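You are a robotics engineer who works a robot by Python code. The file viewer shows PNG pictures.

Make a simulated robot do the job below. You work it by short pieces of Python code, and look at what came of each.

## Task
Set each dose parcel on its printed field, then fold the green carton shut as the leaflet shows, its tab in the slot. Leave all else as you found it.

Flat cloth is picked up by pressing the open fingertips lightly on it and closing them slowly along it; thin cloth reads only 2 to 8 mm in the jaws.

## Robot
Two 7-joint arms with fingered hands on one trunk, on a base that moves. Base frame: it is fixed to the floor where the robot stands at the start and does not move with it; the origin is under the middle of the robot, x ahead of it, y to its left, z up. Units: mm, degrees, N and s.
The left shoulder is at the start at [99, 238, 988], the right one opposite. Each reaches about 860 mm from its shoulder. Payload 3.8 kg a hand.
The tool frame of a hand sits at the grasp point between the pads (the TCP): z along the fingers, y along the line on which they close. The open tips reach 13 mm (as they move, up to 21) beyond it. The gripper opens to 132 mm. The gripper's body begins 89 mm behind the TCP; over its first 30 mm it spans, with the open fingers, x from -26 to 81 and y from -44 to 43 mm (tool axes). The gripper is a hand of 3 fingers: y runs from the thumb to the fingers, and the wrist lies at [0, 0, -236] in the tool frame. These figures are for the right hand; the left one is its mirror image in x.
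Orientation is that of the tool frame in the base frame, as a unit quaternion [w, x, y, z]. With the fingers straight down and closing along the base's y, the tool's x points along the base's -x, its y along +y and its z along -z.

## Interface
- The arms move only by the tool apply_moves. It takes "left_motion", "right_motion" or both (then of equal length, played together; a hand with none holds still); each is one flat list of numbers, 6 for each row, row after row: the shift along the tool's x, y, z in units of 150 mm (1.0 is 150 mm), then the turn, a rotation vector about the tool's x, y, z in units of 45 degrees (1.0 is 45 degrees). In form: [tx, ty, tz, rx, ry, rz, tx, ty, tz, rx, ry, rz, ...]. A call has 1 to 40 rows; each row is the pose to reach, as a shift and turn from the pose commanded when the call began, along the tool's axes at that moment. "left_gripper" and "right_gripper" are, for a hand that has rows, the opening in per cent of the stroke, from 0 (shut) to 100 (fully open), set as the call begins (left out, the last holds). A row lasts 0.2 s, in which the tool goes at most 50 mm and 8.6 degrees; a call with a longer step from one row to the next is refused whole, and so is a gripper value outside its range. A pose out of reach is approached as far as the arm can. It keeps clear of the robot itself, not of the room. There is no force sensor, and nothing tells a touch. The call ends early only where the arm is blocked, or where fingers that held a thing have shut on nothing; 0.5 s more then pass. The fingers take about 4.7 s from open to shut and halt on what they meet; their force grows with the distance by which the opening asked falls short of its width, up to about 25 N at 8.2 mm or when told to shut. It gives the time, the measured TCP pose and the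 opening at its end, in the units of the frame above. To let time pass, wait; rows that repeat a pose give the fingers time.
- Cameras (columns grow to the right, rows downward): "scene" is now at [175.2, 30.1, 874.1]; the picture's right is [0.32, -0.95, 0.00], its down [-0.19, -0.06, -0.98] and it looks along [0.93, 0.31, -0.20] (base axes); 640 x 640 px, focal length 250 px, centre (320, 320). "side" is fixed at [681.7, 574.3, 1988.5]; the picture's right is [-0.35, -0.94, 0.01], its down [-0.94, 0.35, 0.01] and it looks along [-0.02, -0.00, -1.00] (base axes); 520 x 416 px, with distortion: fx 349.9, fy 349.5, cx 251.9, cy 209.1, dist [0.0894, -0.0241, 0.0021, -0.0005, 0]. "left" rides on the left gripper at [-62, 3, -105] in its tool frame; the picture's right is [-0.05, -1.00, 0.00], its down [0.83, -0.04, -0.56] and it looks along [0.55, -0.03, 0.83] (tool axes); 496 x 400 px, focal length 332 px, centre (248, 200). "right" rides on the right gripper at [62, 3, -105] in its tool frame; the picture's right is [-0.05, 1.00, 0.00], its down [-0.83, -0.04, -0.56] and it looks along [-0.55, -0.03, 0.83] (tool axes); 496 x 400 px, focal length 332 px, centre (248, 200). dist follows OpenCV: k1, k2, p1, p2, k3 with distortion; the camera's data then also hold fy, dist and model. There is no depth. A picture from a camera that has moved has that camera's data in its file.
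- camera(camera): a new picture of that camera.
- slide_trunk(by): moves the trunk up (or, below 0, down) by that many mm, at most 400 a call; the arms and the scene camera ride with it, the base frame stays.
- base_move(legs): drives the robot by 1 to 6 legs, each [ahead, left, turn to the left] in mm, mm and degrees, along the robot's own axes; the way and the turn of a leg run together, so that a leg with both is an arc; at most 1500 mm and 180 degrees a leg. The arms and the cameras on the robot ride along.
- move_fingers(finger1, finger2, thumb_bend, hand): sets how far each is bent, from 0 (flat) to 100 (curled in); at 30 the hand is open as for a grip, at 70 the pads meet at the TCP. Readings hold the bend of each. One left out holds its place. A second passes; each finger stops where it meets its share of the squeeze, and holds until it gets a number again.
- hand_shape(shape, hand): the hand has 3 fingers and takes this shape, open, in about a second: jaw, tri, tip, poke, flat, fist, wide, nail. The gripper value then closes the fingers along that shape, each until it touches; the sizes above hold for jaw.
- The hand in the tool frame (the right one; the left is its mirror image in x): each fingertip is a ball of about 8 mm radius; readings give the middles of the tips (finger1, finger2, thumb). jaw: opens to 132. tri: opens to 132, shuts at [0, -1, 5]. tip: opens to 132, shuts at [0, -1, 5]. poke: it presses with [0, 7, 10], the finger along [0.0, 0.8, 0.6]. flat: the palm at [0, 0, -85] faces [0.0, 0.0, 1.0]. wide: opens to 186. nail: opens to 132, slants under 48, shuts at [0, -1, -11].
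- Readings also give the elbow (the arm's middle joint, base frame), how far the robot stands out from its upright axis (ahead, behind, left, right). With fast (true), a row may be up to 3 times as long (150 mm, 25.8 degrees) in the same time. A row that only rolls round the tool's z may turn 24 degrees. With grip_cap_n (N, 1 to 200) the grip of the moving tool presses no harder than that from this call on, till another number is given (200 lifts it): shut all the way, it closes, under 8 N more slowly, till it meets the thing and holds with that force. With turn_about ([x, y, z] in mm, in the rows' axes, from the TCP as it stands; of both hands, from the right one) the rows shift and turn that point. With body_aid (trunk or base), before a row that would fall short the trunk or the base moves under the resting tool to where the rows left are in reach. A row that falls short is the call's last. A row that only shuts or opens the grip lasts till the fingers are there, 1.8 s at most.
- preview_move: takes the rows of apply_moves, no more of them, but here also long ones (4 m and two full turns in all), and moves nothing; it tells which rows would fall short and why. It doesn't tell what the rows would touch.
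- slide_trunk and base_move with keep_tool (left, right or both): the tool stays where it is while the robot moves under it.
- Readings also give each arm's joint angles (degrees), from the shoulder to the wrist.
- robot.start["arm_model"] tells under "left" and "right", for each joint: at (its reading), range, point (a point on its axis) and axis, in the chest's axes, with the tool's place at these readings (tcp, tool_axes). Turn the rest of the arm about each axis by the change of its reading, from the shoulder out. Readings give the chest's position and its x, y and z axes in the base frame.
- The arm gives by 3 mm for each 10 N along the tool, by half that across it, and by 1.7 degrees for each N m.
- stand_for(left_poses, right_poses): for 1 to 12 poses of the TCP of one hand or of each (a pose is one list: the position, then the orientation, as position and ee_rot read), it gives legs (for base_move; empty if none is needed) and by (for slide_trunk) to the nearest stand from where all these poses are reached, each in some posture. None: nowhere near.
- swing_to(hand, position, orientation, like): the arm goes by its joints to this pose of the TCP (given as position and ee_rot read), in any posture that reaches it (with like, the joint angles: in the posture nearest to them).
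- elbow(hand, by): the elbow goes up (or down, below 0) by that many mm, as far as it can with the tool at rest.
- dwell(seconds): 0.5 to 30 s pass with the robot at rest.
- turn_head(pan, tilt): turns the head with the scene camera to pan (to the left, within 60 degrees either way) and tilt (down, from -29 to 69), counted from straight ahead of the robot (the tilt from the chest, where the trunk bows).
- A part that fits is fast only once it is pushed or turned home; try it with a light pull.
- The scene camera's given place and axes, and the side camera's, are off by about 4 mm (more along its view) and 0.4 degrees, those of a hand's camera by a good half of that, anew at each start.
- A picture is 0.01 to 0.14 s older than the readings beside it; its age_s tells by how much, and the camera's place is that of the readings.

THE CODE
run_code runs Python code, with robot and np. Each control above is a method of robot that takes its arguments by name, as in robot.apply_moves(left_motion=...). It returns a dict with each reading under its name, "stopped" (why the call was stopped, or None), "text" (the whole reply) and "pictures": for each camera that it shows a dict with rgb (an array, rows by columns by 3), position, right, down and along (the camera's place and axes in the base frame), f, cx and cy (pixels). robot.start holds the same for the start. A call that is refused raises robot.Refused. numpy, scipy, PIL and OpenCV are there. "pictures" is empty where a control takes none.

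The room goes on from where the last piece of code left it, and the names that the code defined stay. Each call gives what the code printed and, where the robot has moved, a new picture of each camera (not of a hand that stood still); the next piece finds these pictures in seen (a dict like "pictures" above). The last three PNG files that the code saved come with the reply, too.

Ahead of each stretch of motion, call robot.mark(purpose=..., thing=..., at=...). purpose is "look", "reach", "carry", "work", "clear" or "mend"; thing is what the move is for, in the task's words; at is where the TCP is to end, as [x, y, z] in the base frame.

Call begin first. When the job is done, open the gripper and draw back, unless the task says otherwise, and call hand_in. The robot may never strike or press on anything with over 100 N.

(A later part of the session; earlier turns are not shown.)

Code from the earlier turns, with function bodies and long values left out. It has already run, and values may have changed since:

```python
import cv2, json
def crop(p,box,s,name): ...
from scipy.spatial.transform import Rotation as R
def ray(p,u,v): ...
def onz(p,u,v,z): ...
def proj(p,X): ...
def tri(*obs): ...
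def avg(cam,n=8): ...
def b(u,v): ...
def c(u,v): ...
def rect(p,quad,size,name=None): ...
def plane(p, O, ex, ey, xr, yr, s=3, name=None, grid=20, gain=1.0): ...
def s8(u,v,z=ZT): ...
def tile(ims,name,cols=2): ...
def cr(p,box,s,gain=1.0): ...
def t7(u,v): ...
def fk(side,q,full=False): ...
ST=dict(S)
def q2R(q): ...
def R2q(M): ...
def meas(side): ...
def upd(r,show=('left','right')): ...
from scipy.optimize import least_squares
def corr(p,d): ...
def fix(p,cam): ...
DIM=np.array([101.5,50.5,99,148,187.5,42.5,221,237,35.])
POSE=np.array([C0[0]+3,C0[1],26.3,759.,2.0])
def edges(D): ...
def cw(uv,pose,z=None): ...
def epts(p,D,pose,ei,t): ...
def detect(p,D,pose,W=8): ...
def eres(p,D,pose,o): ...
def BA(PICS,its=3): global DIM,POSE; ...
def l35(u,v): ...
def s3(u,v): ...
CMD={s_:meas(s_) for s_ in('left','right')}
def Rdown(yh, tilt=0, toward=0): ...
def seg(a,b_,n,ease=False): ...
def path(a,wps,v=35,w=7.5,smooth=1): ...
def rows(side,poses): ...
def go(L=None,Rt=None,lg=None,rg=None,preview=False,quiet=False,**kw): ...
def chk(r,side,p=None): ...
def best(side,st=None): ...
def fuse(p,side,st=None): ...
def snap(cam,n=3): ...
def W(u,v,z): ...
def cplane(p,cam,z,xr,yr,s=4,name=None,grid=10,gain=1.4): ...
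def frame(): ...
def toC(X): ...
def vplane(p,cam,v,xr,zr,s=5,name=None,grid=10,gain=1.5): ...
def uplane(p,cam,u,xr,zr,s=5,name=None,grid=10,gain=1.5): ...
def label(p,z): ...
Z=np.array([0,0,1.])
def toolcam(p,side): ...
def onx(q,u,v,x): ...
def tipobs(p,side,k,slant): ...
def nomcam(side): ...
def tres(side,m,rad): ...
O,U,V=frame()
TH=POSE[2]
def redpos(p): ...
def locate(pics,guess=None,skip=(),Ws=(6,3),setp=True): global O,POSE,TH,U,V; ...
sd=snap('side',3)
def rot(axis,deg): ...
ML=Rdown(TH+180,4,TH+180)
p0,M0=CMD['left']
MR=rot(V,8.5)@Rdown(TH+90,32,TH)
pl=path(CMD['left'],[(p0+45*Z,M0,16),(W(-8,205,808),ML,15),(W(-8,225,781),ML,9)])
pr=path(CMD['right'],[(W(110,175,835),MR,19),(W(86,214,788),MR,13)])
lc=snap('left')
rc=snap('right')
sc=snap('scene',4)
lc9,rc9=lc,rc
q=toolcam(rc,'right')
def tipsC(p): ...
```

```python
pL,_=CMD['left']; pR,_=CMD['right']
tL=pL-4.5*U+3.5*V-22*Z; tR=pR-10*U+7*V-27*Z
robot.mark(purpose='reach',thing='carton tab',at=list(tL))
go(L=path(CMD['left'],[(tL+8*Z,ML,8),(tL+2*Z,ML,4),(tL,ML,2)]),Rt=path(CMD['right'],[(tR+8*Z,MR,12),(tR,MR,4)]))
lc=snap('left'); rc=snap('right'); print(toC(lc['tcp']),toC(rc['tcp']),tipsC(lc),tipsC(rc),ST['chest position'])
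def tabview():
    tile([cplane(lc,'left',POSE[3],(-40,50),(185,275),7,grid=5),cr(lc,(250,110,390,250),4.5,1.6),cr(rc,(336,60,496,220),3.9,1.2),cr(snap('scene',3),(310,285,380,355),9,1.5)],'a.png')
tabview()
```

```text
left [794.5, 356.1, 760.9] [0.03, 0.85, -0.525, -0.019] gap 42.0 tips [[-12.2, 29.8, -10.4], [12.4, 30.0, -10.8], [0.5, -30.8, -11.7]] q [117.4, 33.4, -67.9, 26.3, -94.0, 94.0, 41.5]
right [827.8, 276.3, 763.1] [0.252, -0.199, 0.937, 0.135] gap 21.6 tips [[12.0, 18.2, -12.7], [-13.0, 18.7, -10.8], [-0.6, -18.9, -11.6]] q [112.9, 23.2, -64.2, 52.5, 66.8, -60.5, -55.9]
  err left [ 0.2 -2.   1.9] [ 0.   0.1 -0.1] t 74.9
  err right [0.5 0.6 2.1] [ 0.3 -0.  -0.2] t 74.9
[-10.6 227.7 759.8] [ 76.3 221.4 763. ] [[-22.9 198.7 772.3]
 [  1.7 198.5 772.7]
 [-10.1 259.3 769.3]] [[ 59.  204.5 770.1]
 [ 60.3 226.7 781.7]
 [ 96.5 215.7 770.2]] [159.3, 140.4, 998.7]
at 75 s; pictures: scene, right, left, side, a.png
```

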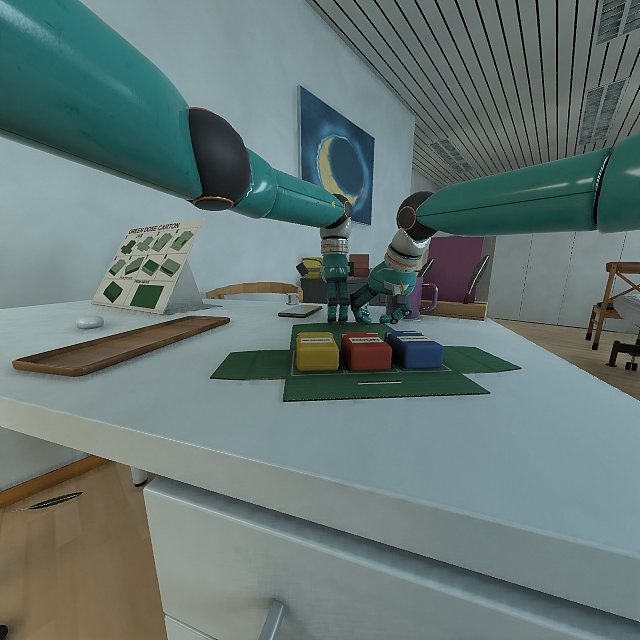

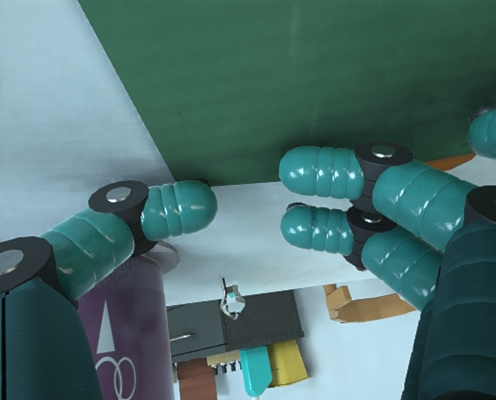

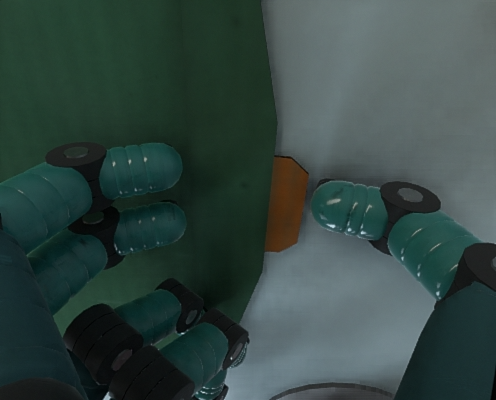

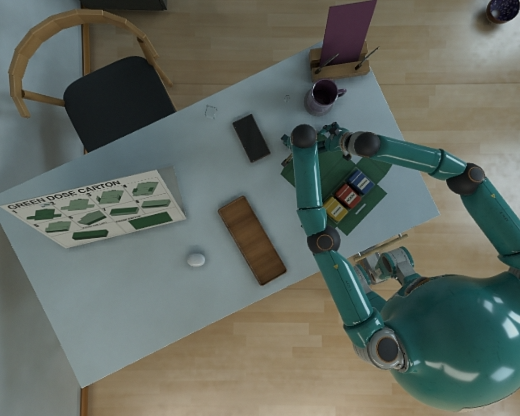

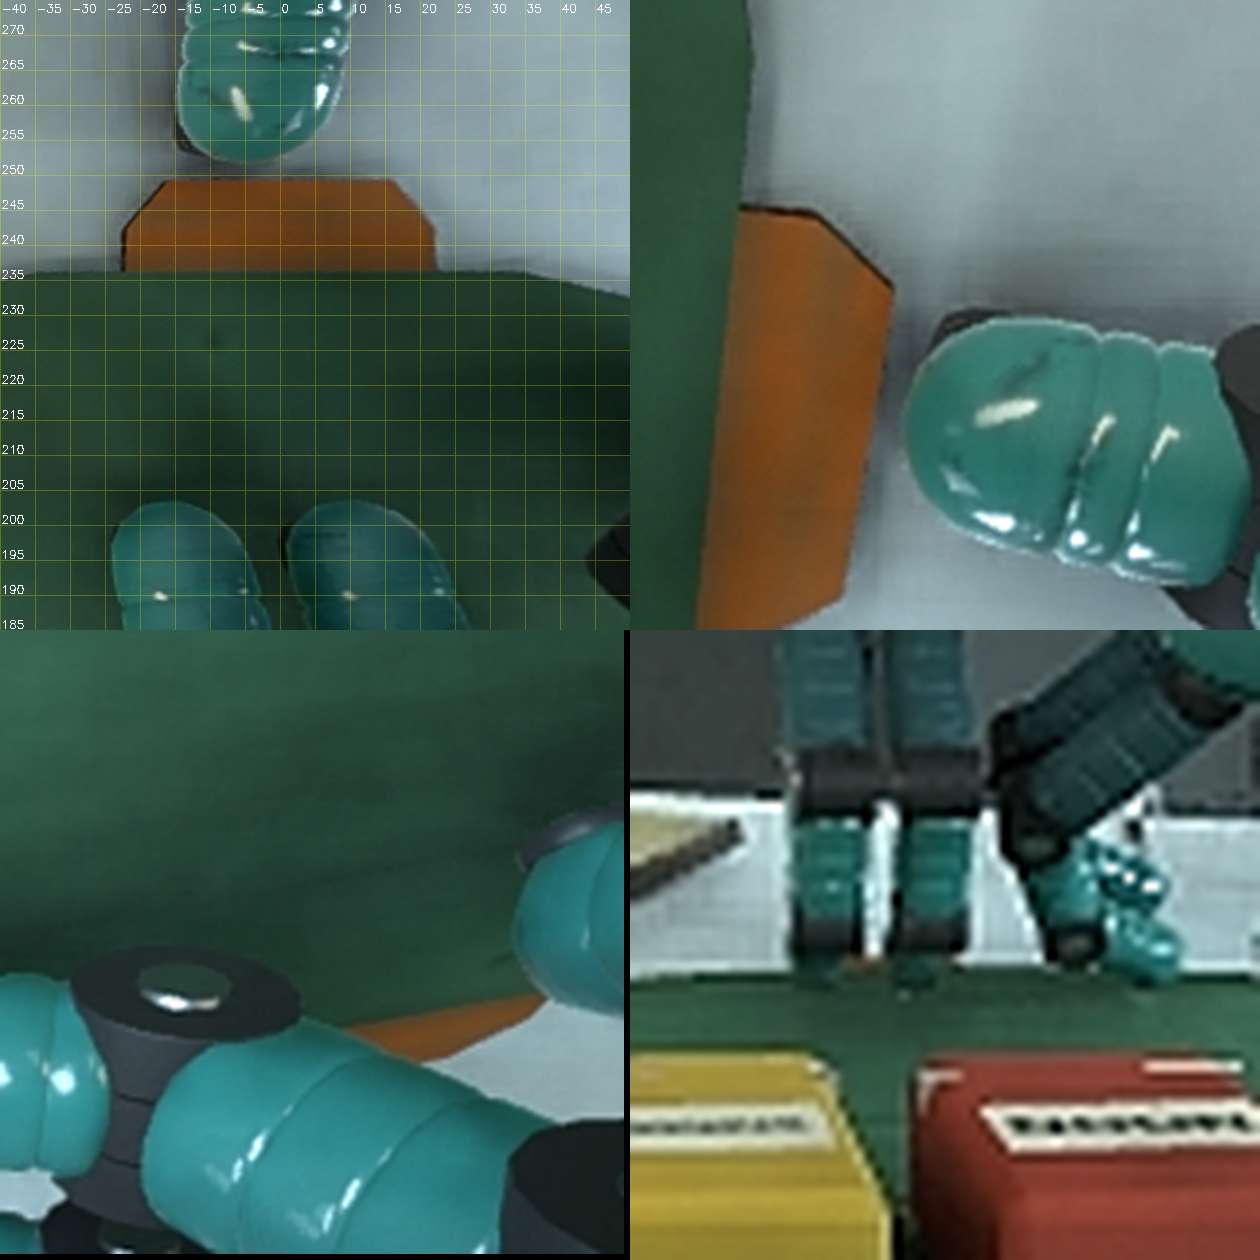

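```python
def shift(p1,p2,box):
    a=cv2.cvtColor(p1['rgb'],cv2.COLOR_RGB2GRAY).astype(np.float32); b_=cv2.cvtColor(p2['rgb'],cv2.COLOR_RGB2GRAY).astype(np.float32)
    t=a[box[1]:box[3],box[0]:box[2]]; m=10
    cc=cv2.matchTemplate(b_[box[1]-m:box[3]+m,box[0]-m:box[2]+m],t,cv2.TM_CCOEFF_NORMED); j,i=np.unravel_index(cc.argmax(),cc.shape)
    w=np.array([[1,0,box[0]+i-m],[0,1,box[1]+j-m]],np.float32)
    try: _,w=cv2.findTransformECC(t,b_,w,cv2.MOTION_TRANSLATION,(3,50,1e-5),None,1)
    except Exception as e: pass
    return (w[:,2]-box[:2]).round(2).tolist()
LT=(322,188,378,226); LF=(104,150,170,188); RT=(145,190,208,228); RF=(290,152,356,190)
print('L thumb',shift(lc9,lc,LT),'L finger',shift(lc9,lc,LF),'R thumb',shift(rc9,rc,RT),'R finger',shift(rc9,rc,RF))
```

```text
L thumb [0.05, 0.03] L finger [0.02, 0.1] R thumb [0.0, 0.13] R finger [-0.79, 1.52]
at 75 s; pictures: none, as the robot has not moved
```

```python
lcP=lc
go(L=[(CMD['left'][0]-1.5*Z-1.0*V,ML)])
lc=snap('left'); print(toC(lc['tcp']),'L thumb',shift(lc9,lc,LT),'L finger',shift(lc9,lc,LF),'tab',shift(lcP,lc,(262,146,306,178)))
```

```text
left [793.8, 355.6, 757.1] [0.03, 0.85, -0.525, -0.019] gap 42.0 tips [[-12.2, 29.8, -10.4], [12.4, 30.0, -10.8], [0.5, -30.8, -11.7]] q [117.2, 33.4, -68.0, 26.6, -94.0, 93.9, 41.6]
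  err left [ 0.4 -2.1 -0.4] [ 0.   0.1 -0.1] t 75.4
[ -9.8 226.7 757.2] L thumb [0.05, 0.01] L finger [0.01, 0.1] tab [2.09, 0.51]
at 75 s; pictures: scene, side
```

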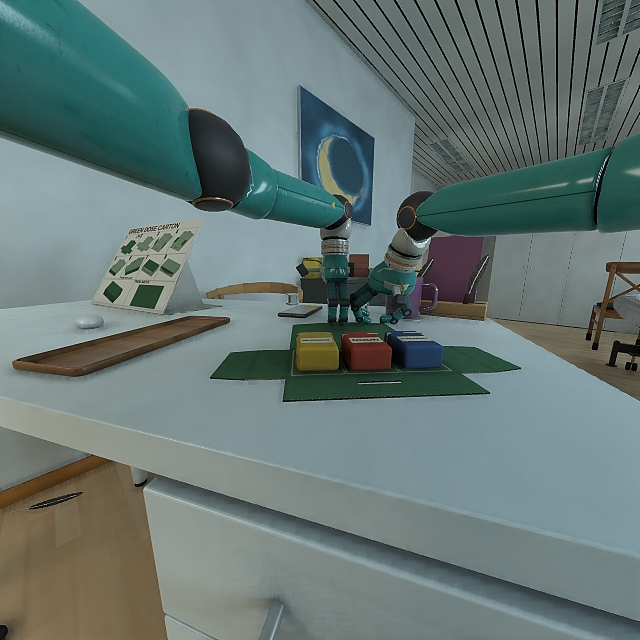

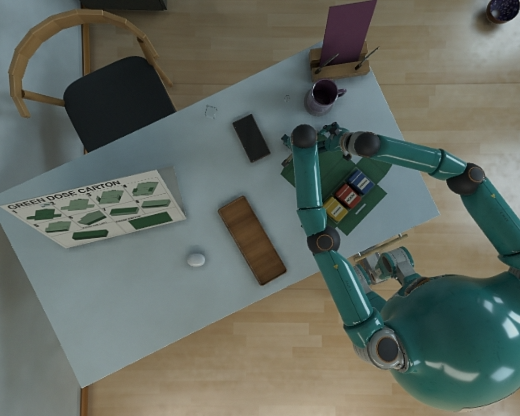

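```python
def planar_motion(p1,p2,cam,boxes,z=None):
    z=POSE[3] if z is None else z; a=fix(p1,cam); X=[];x2=[]
    for bx in boxes:
        c_=np.array([(bx[0]+bx[2])/2,(bx[1]+bx[3])/2]); X.append(onz(a,*c_,z)); x2.append(c_+shift(p1,p2,bx))
    def f(t): q=dict(a); q['position']=a['position']+t[0]*U+t[1]*V+t[2]*Z; return (proj(q,X)-x2).ravel()
    s=least_squares(f,np.zeros(3)); return s.x.round(2).tolist(),s.fun.round(2).tolist()
print(planar_motion(lcP,lc,'left',[(266,148,312,180),(258,236,304,262),(228,12,250,34),(234,176,252,194)]))
chk(ST,'left',None); print(fk('left',[117.4,33.4,-67.9,26.3,-94.0,94.0,41.5])[0]@np.array(ST['chest axes'])+ST['chest position'])
```

```text
([0.38, -0.63, -1.21], [-0.08, 0.2, -0.06, -0.24, -0.04, -0.11, 0.2, 0.14])
left fk [794.  355.5 757.8] meas [793.8 355.6 757.1] chest [159.2 140.4 998.7] robot [105.9, 140.4, 3.5] 
[794.6 356.1 760. ]
at 75 s; pictures: none, as the robot has not moved
```

```python
lcP=lc
go(L=[(CMD['left'][0]-1.5*Z,ML)])
lc=snap('left'); print(toC(lc['tcp']),'L thumb',shift(lc9,lc,LT),'L finger',shift(lc9,lc,LF))
BX=[(266,148,312,180),(258,236,304,262),(228,12,250,34),(236,176,254,194)]
print(planar_motion(lcP,lc,'left',BX)); chk(ST,'left')
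rc=snap('right'); tabview()
```

```text
left [794.6, 355.8, 756.9] [0.029, 0.85, -0.525, -0.018] gap 42.3 tips [[-12.2, 29.8, -10.4], [12.4, 30.0, -10.8], [0.5, -30.8, -11.7]] q [116.9, 33.9, -67.9, 27.5, -94.0, 93.7, 42.0]
  err left [ 1.2 -1.9  0.9] [ 0.  -0.1 -0.1] t 75.8
[-10.6 227.3 756.6] L thumb [-0.14, 0.41] L finger [0.05, 0.11]
([-0.95, 0.12, -1.1], [-0.06, -0.16, 0.12, 0.05, -0.26, 0.05, 0.29, 0.06])
left fk [793.9 356.6 756.8] meas [794.6 355.8 756.9] chest [159.1 140.4 998.7] robot [105.9, 140.4, 3.5]
at 76 s; pictures: scene, side, a.png
```

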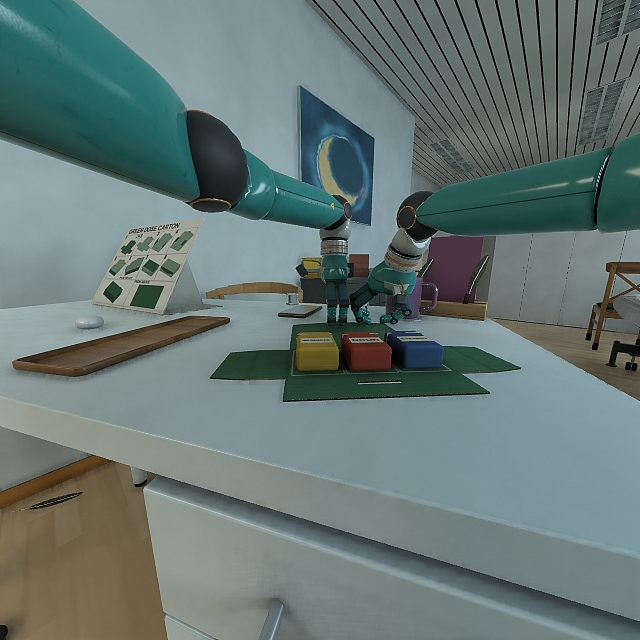

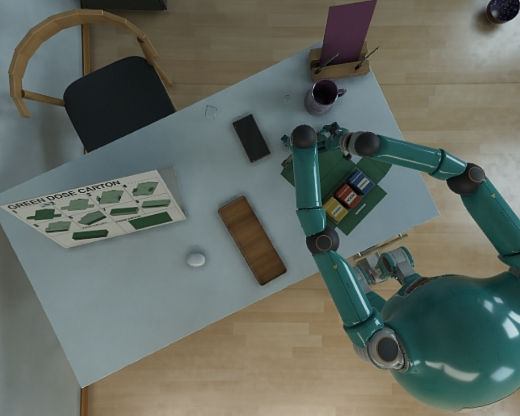

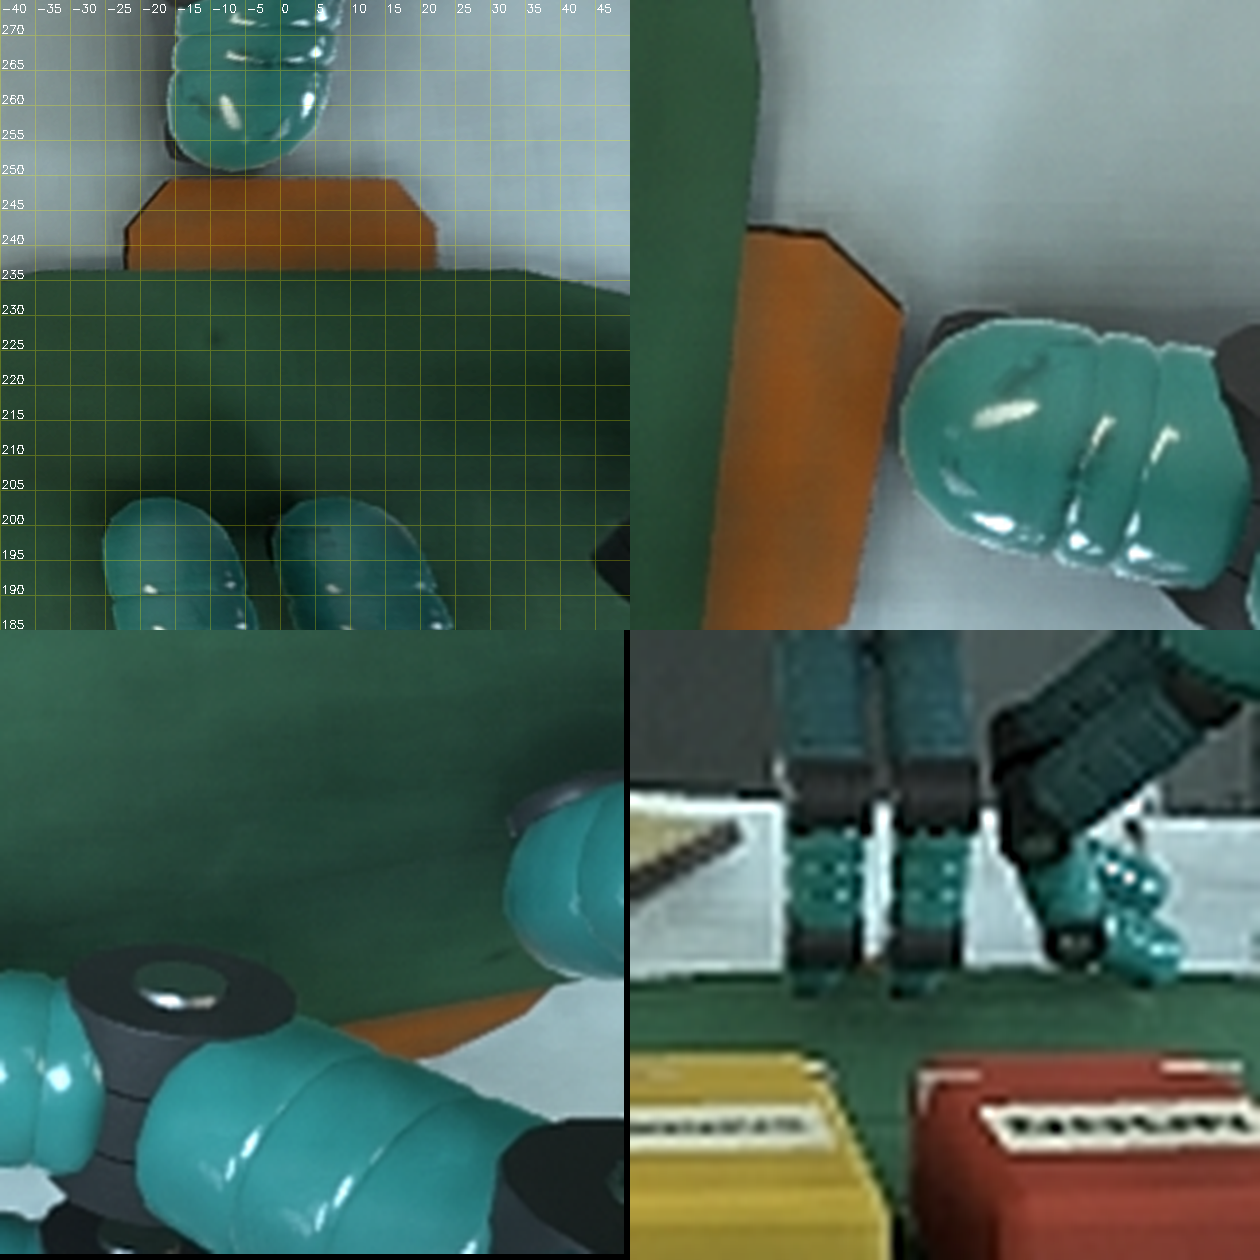

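```python
lcP=lc; p0=CMD['left'][0]
robot.mark(purpose='work',thing='carton tab',at=list(p0-22*V+11*Z))
go(L=[(p0-2*V-0.5*Z,ML),(p0-4*V-0.5*Z,ML),(p0-5.5*V-0.5*Z,ML)])
lc=snap('left'); rcP=rc; rc=snap('right'); print(toC(lc['tcp']),'L thumb',shift(lc9,lc,LT),'L finger',shift(lc9,lc,LF),'card in right cam',shift(rcP,rc,(156,160,196,186)),shift(rc9,rc,RT),shift(rc9,rc,RF))
tabview()
```

```text
left [790.4, 354.8, 756.6] [0.027, 0.85, -0.525, -0.018] gap 42.7 tips [[-12.2, 29.8, -10.4], [12.4, 30.0, -10.8], [0.6, -32.4, -12.0]] q [116.0, 36.0, -67.7, 32.8, -93.9, 93.7, 45.0]
  err left [ 1.9 -0.4  1.1] [ 0.2 -0.2 -0.1] t 76.6
[-11.3 223.  756.4] L thumb [2.86, 0.8] L finger [0.04, 0.08] card in right cam [0.56, -0.28] [0.02, 0.04] [-2.45, -0.08]
at 77 s; pictures: scene, left, side, a.png
```

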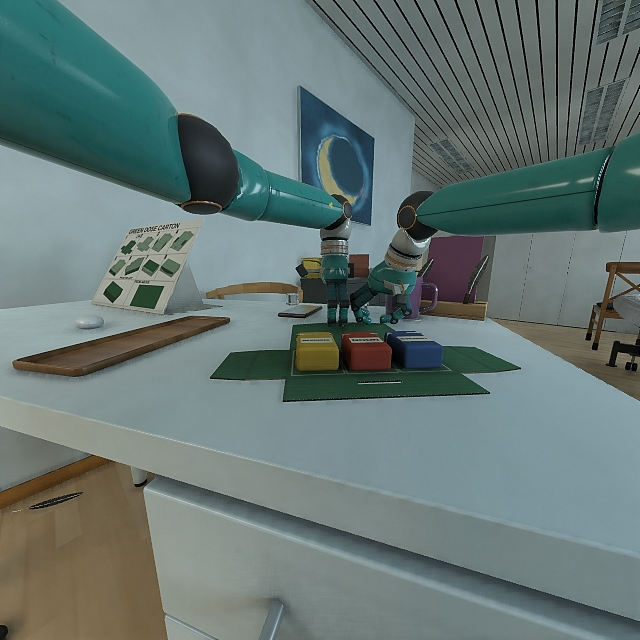

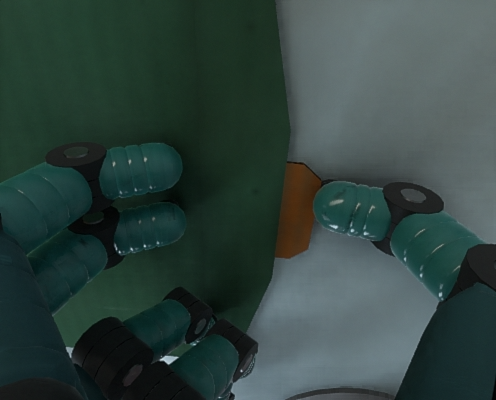

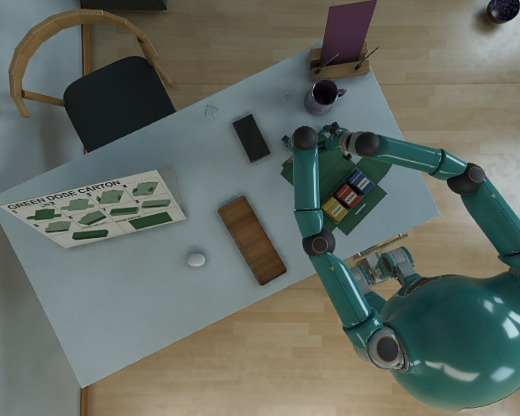

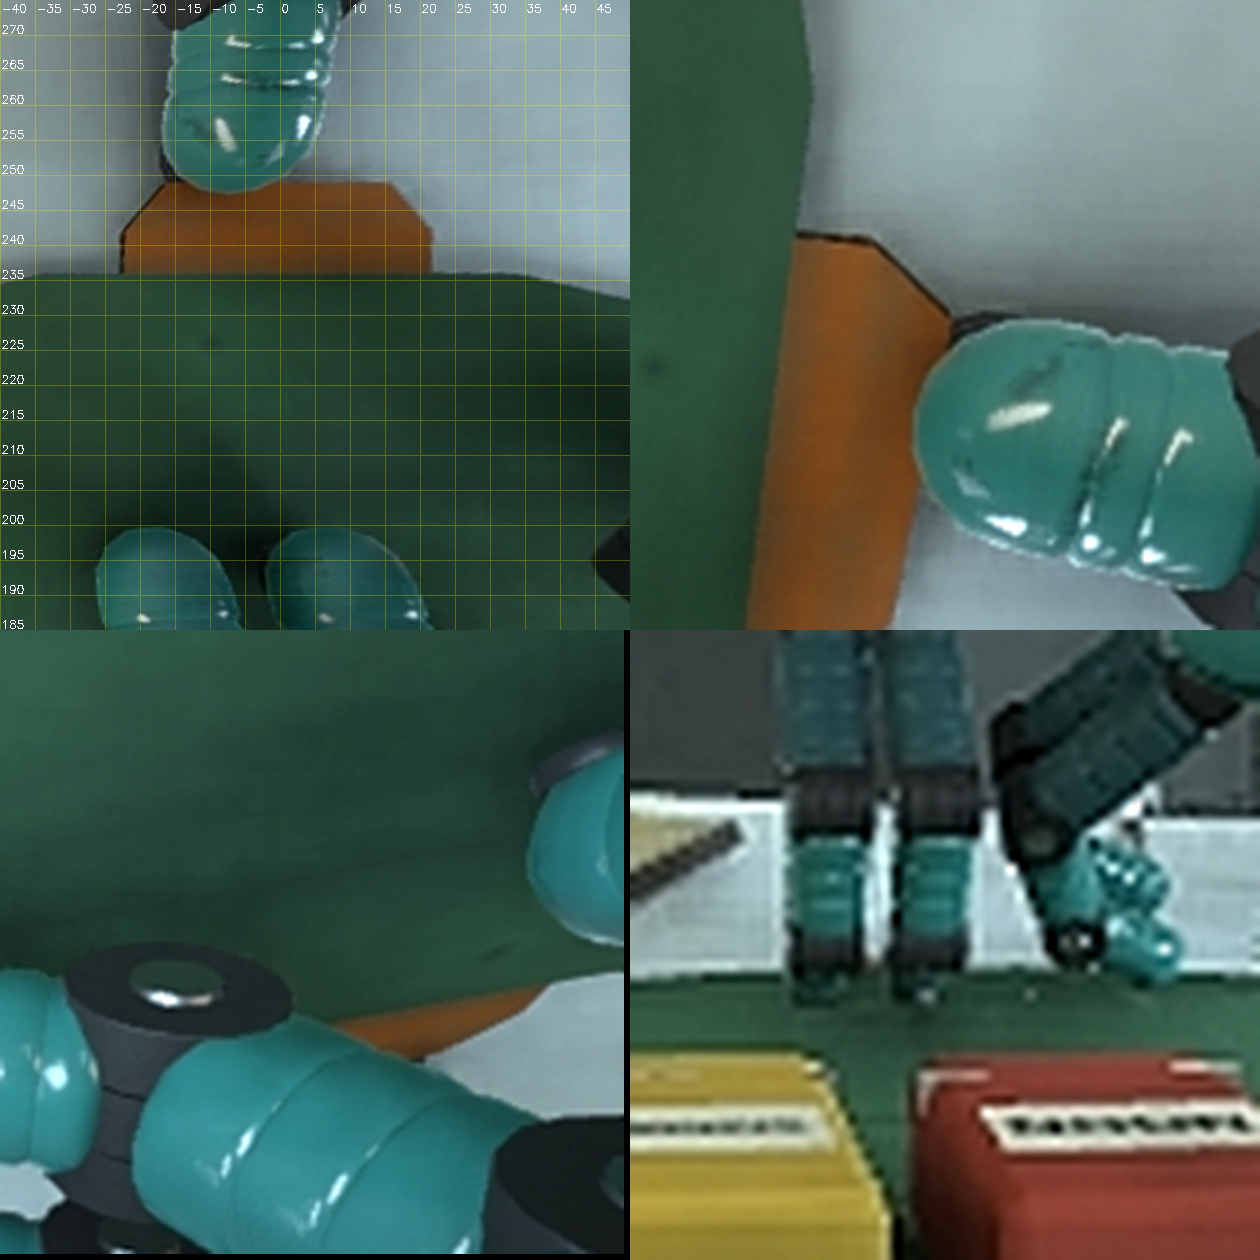

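```python
lcP=lc; p0=CMD['left'][0]; pR=CMD['right'][0]
go(L=[(p0,ML),(p0-1.5*V+0.7*U,ML),(p0-3*V+1.4*U,ML)],Rt=[(pR-2*Z,MR)])
lc=snap('left'); rcP=rc; rc=snap('right'); print(toC(lc['tcp']),'L thumb',shift(lc9,lc,LT),'L finger',shift(lc9,lc,LF),'card in right cam',shift(rcP,rc,(156,160,196,186)),shift(rc9,rc,RT),shift(rc9,rc,RF))
tabview()
```

```text
left [787.7, 353.5, 757.5] [0.025, 0.85, -0.526, -0.016] gap 46.0 tips [[-12.2, 29.8, -10.4], [12.4, 30.0, -10.8], [0.6, -32.4, -12.0]] q [115.6, 37.0, -67.6, 35.2, -93.9, 93.7, 46.5]
right [826.3, 274.7, 763.4] [0.253, -0.199, 0.937, 0.135] gap 21.2 tips [[12.1, 19.0, -11.8], [-13.0, 18.7, -10.8], [-0.6, -18.9, -11.6]] q [112.8, 23.4, -64.1, 52.8, 66.9, -60.5, -55.9]
  err left [1.2 0.9 2. ] [ 0.3 -0.5 -0.2] t 77.6
  err right [-1.  -1.   4.4] [ 0.4 -0.1 -0.2] t 77.6
[-11.6 220.7 756.6] L thumb [5.38, 0.8] L finger [0.08, 0.06] card in right cam [-0.09, 0.14] [0.0, 0.06] [-0.8, 0.7]
at 78 s; pictures: scene, left, side, a.png
```

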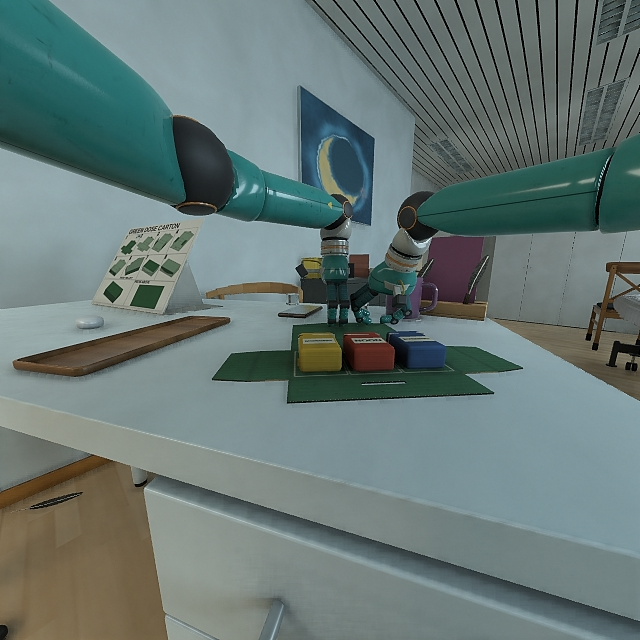

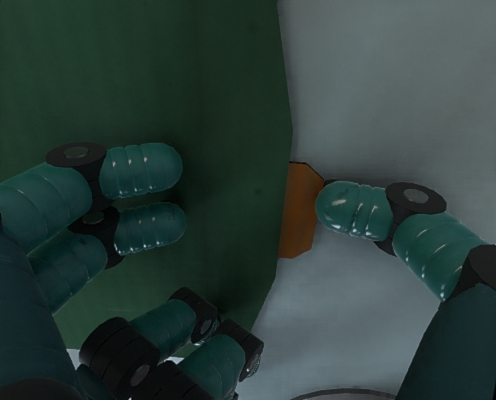

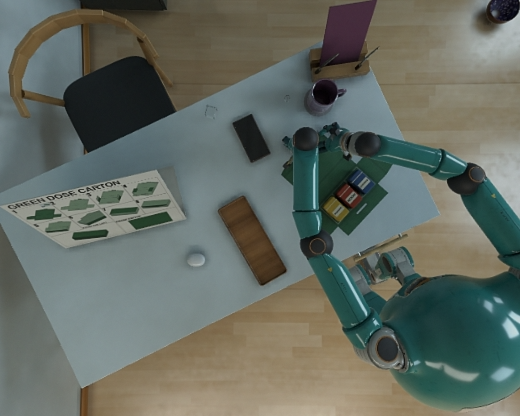

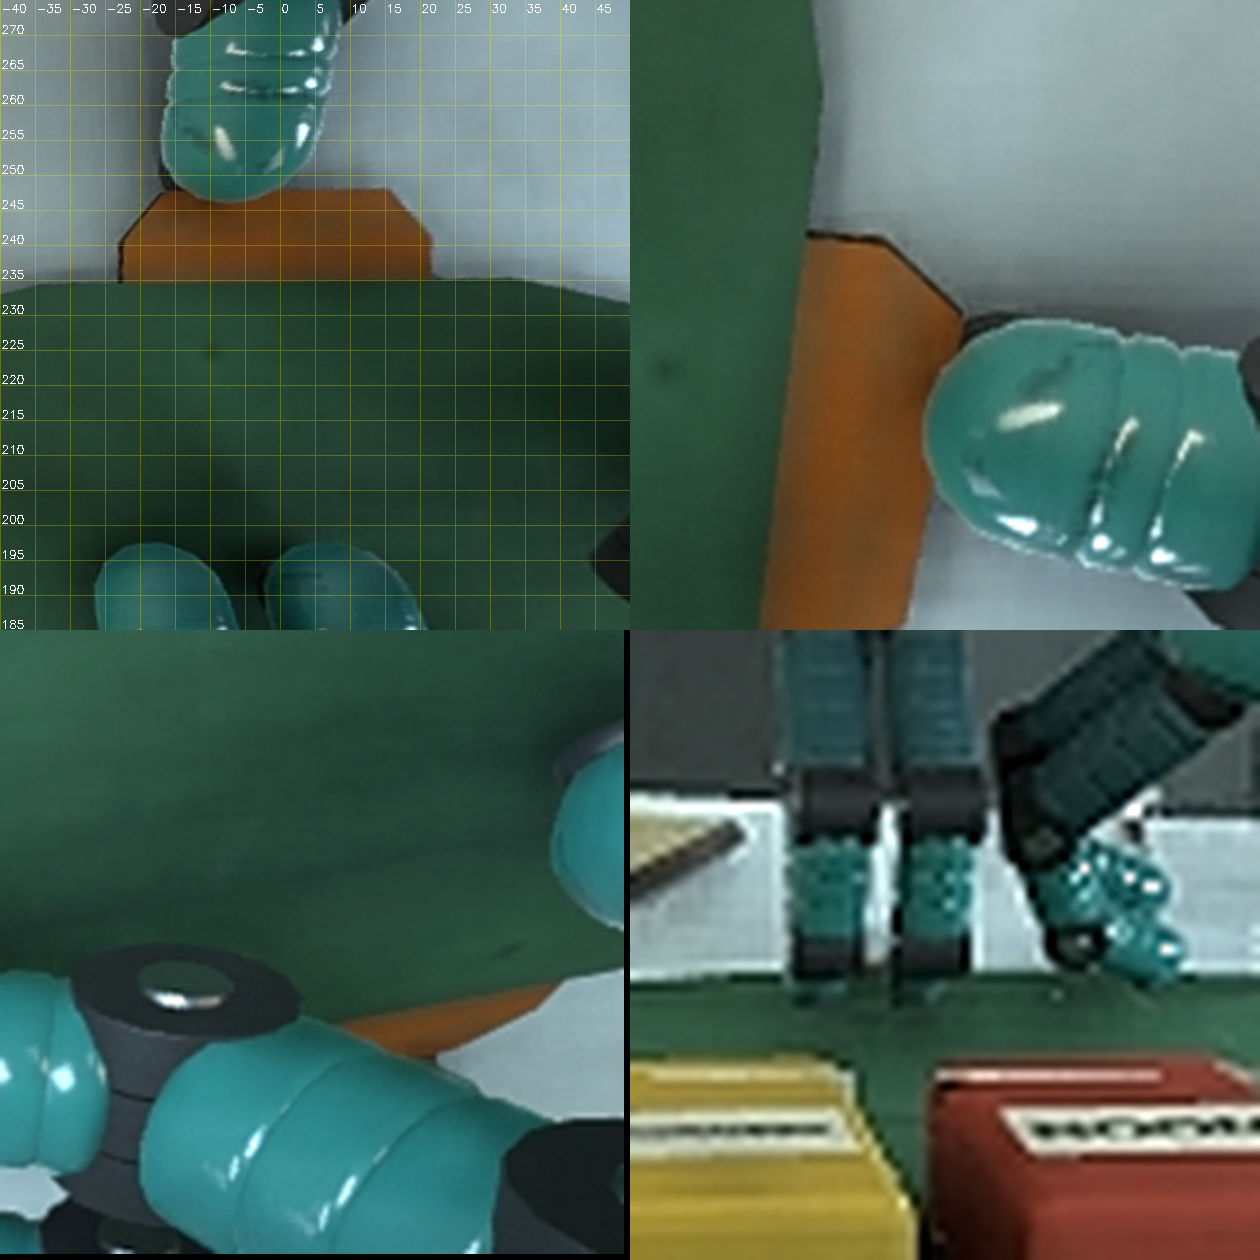

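```python
lcP=lc; p0=CMD['left'][0]
go(L=[(p0+k*Z,ML) for k in (1.5,3,5,7,9)])
lc=snap('left'); rc=snap('right'); print(toC(lc['tcp']),'L thumb',shift(lc9,lc,LT))
tabview()
```

```text
left [787.8, 354.3, 764.0] [0.029, 0.85, -0.525, -0.02] gap 41.9 tips [[-12.2, 29.8, -10.4], [12.4, 30.0, -10.8], [0.8, -29.4, -11.5]] q [116.3, 36.8, -67.6, 34.2, -93.6, 94.7, 46.0]
  err left [ 1.3  1.7 -0.5] [ 0.2  0.1 -0.1] t 79.1
[-12.1 220.4 763.5] L thumb [-1.58, 0.14]
at 79 s; pictures: scene, left, side, a.png
```

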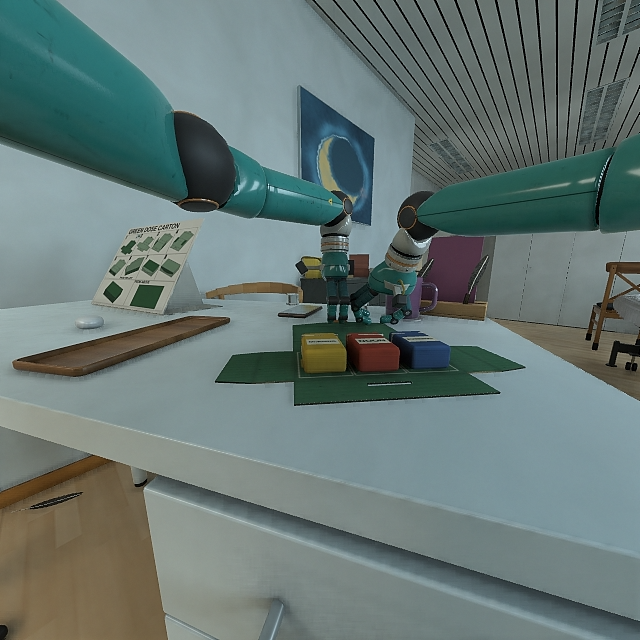

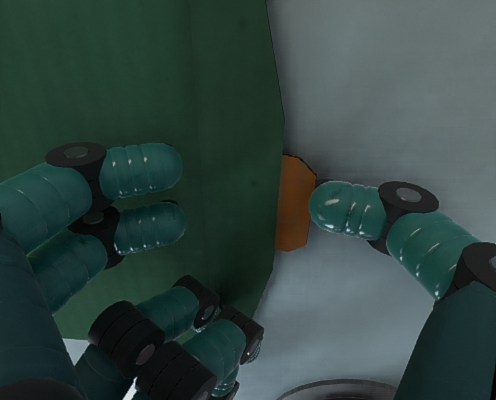

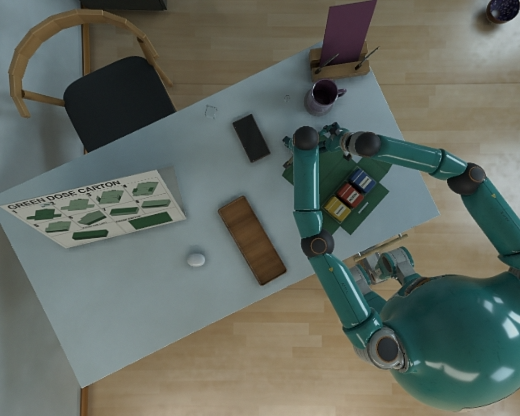

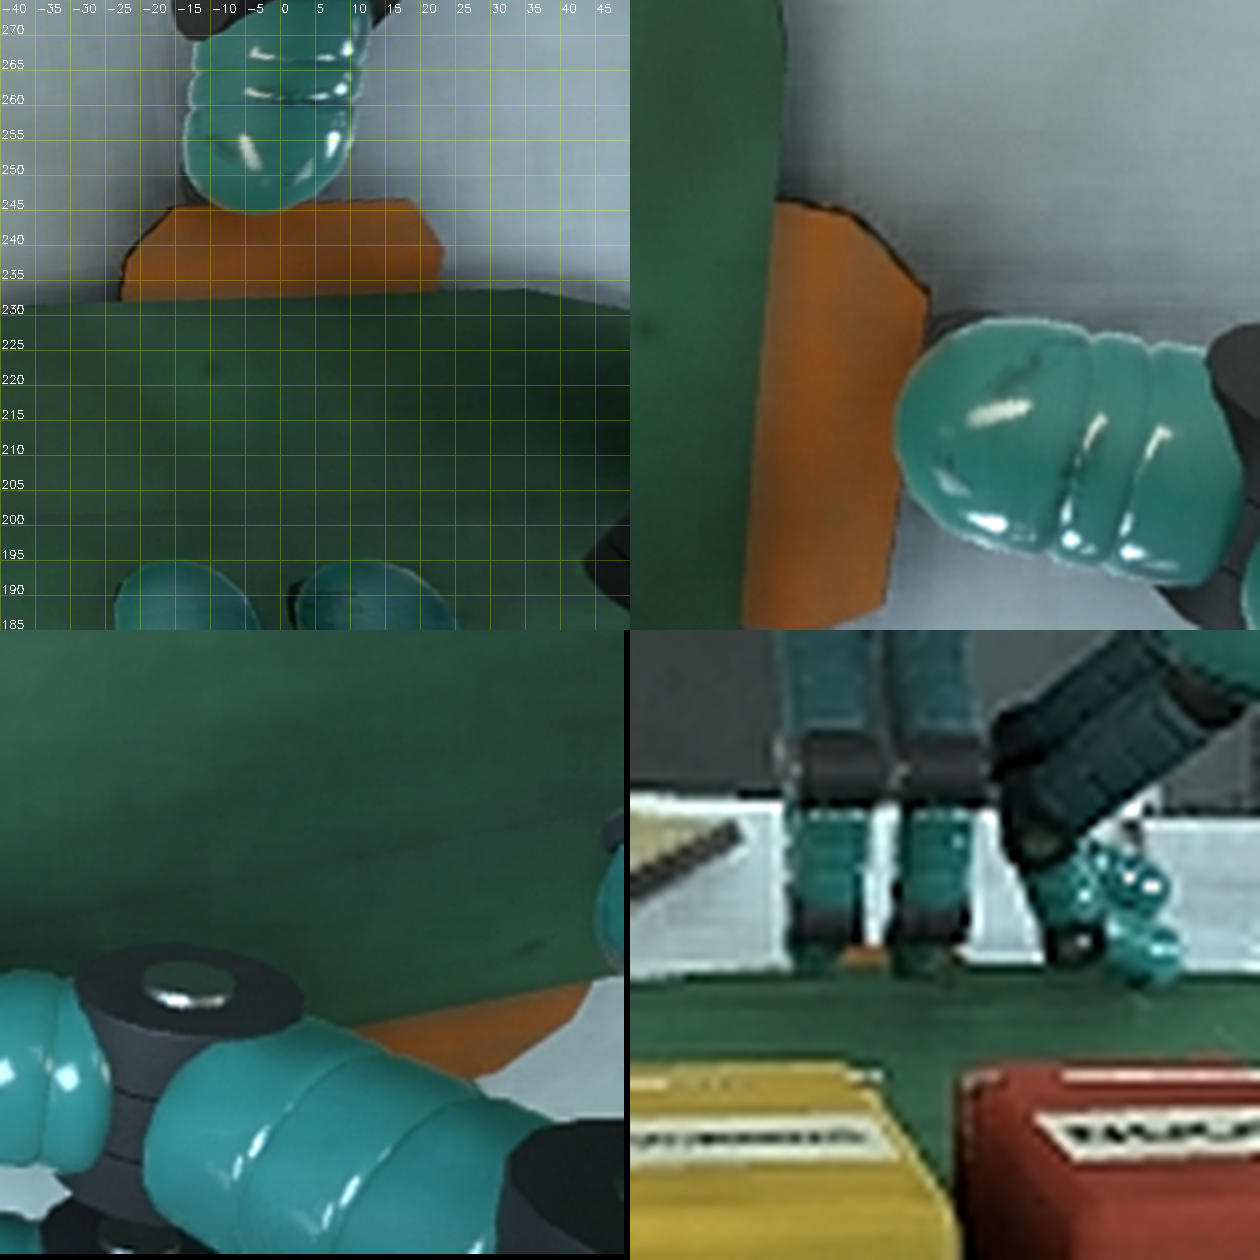

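```python
sd=snap('side',3); sc=snap('scene',3); locate([('side',sd),('scene',sc)],POSE+[3,-7,1.8,0,0])
def show(p,cam,polys,box,s,gain=1.4,col=(255,255,0)):
    im=np.array(cr(p,box,s,gain)); q=fix(p,cam)
    for pl in polys:
        pl=np.array(pl,float); X=O+pl[:,:1]*U+pl[:,1:2]*V+(pl[:,2:3]+POSE[3])*Z
        x=(proj(q,X)-box[:2])*s; cv2.polylines(im,[np.round(x*16).astype(np.int32)],False,col,1,cv2.LINE_AA,4)
    return im
def tabpoly(phi,hv=236.6,du=-0.2,h0=0):
    c_,s_=np.cos(np.radians(phi)),np.sin(np.radians(phi))
    return [(u+du,hv+l*c_,h0+l*s_) for u,l in((-22.2,0),(-22.2,6.3),(-16,13.2),(16,13.2),(22.2,6.3),(22.2,0))]
tile([show(lc9,'left',[],(260,115,350,225),6),show(lc,'left',[],(260,148,350,258),6),show(rc,'right',[tabpoly(0),tabpoly(20),tabpoly(40)],(406,130,496,200),7)],'a.png')
locate([('left',lc)],setp=False); locate([('right',rc)],setp=False)
cplane(lc,'left',POSE[3],(-40,40),(225,260),16,'b.png',grid=5,gain=1.7)
```

```text
pose [595.06, 236.5, 28.63] n [103, 186] rms 0.23
pose [596.27, 236.18, 28.77] n [11] rms 0.17
pose [596.49, 237.84, 28.86] n [20] rms 0.23
at 79 s; pictures: a.png, b.png
```

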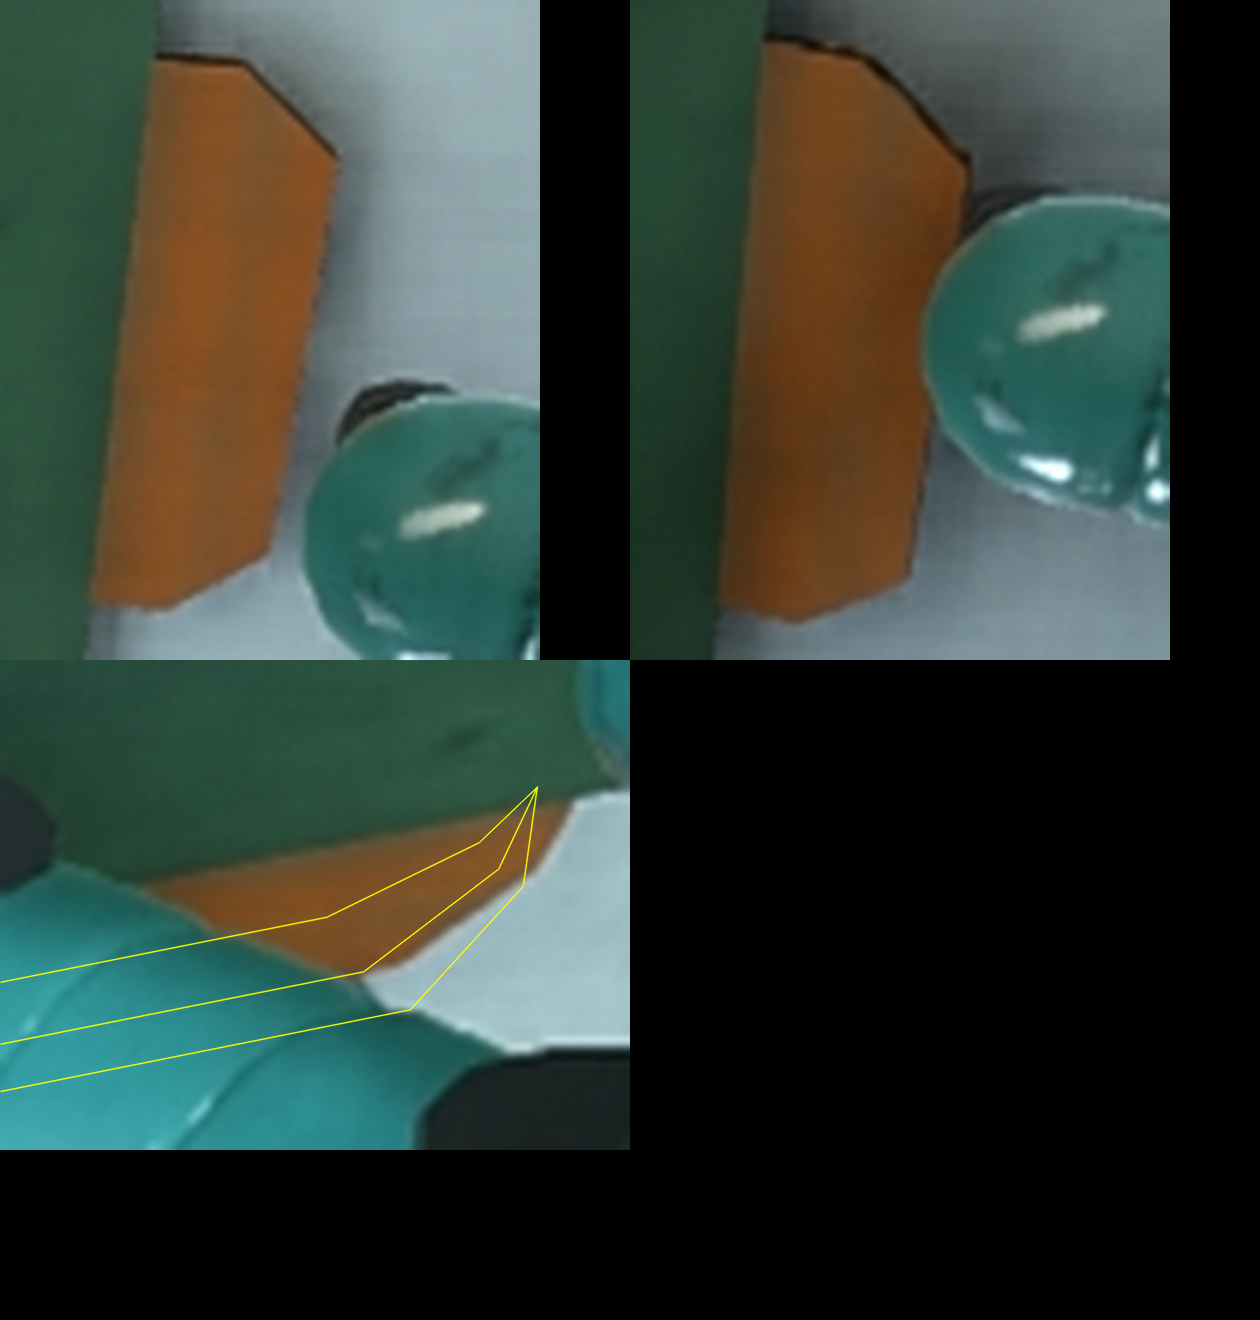

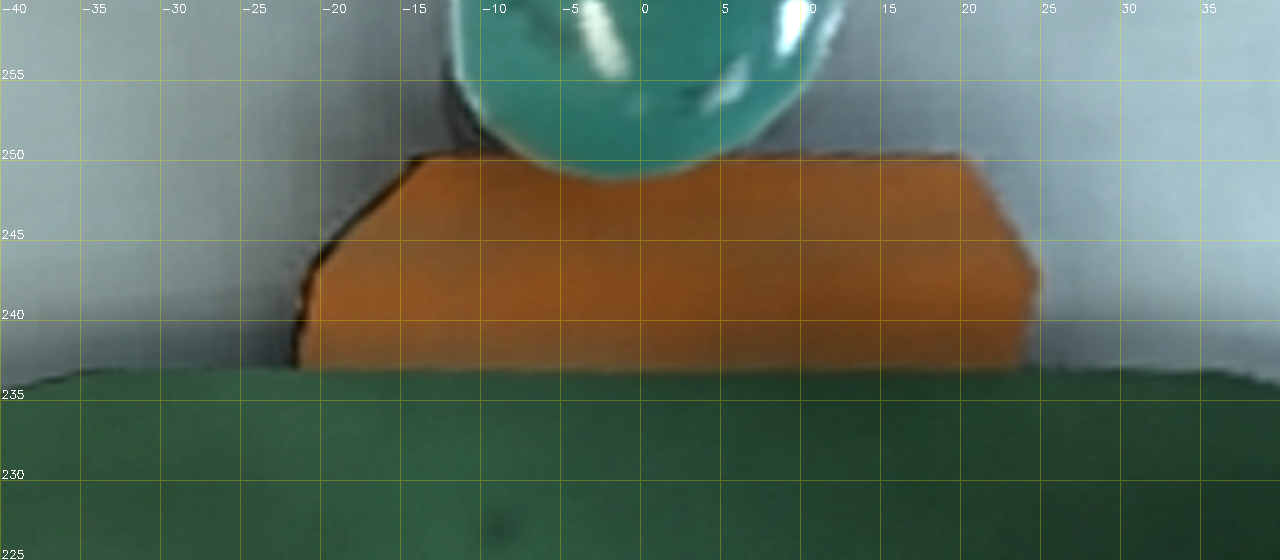

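```python
p0=CMD['left'][0]
go(L=[(p0-a*V+b_*Z+0.3*a*U,ML) for a,b_ in ((1.5,0),(3,0.6),(4.5,1.3),(6,2.0))])
lc=snap('left'); rc=snap('right'); print(toC(lc['tcp']),'L thumb',shift(lc9,lc,LT))
tabview()
```

```text
left [782.6, 345.2, 766.2] [0.031, 0.85, -0.526, -0.019] gap 42.4 tips [[-12.2, 29.8, -10.4], [12.4, 30.0, -10.8], [-0.6, -31.1, -12.0]] q [116.0, 37.7, -67.4, 37.7, -93.3, 94.9, 48.3]
  err left [ 0.5 -3.  -0.3] [-0.1  0.1 -0.2] t 81.3
[ -6.3 216.8 765.4] L thumb [0.48, 0.89]
at 81 s; pictures: scene, left, side, a.png
```

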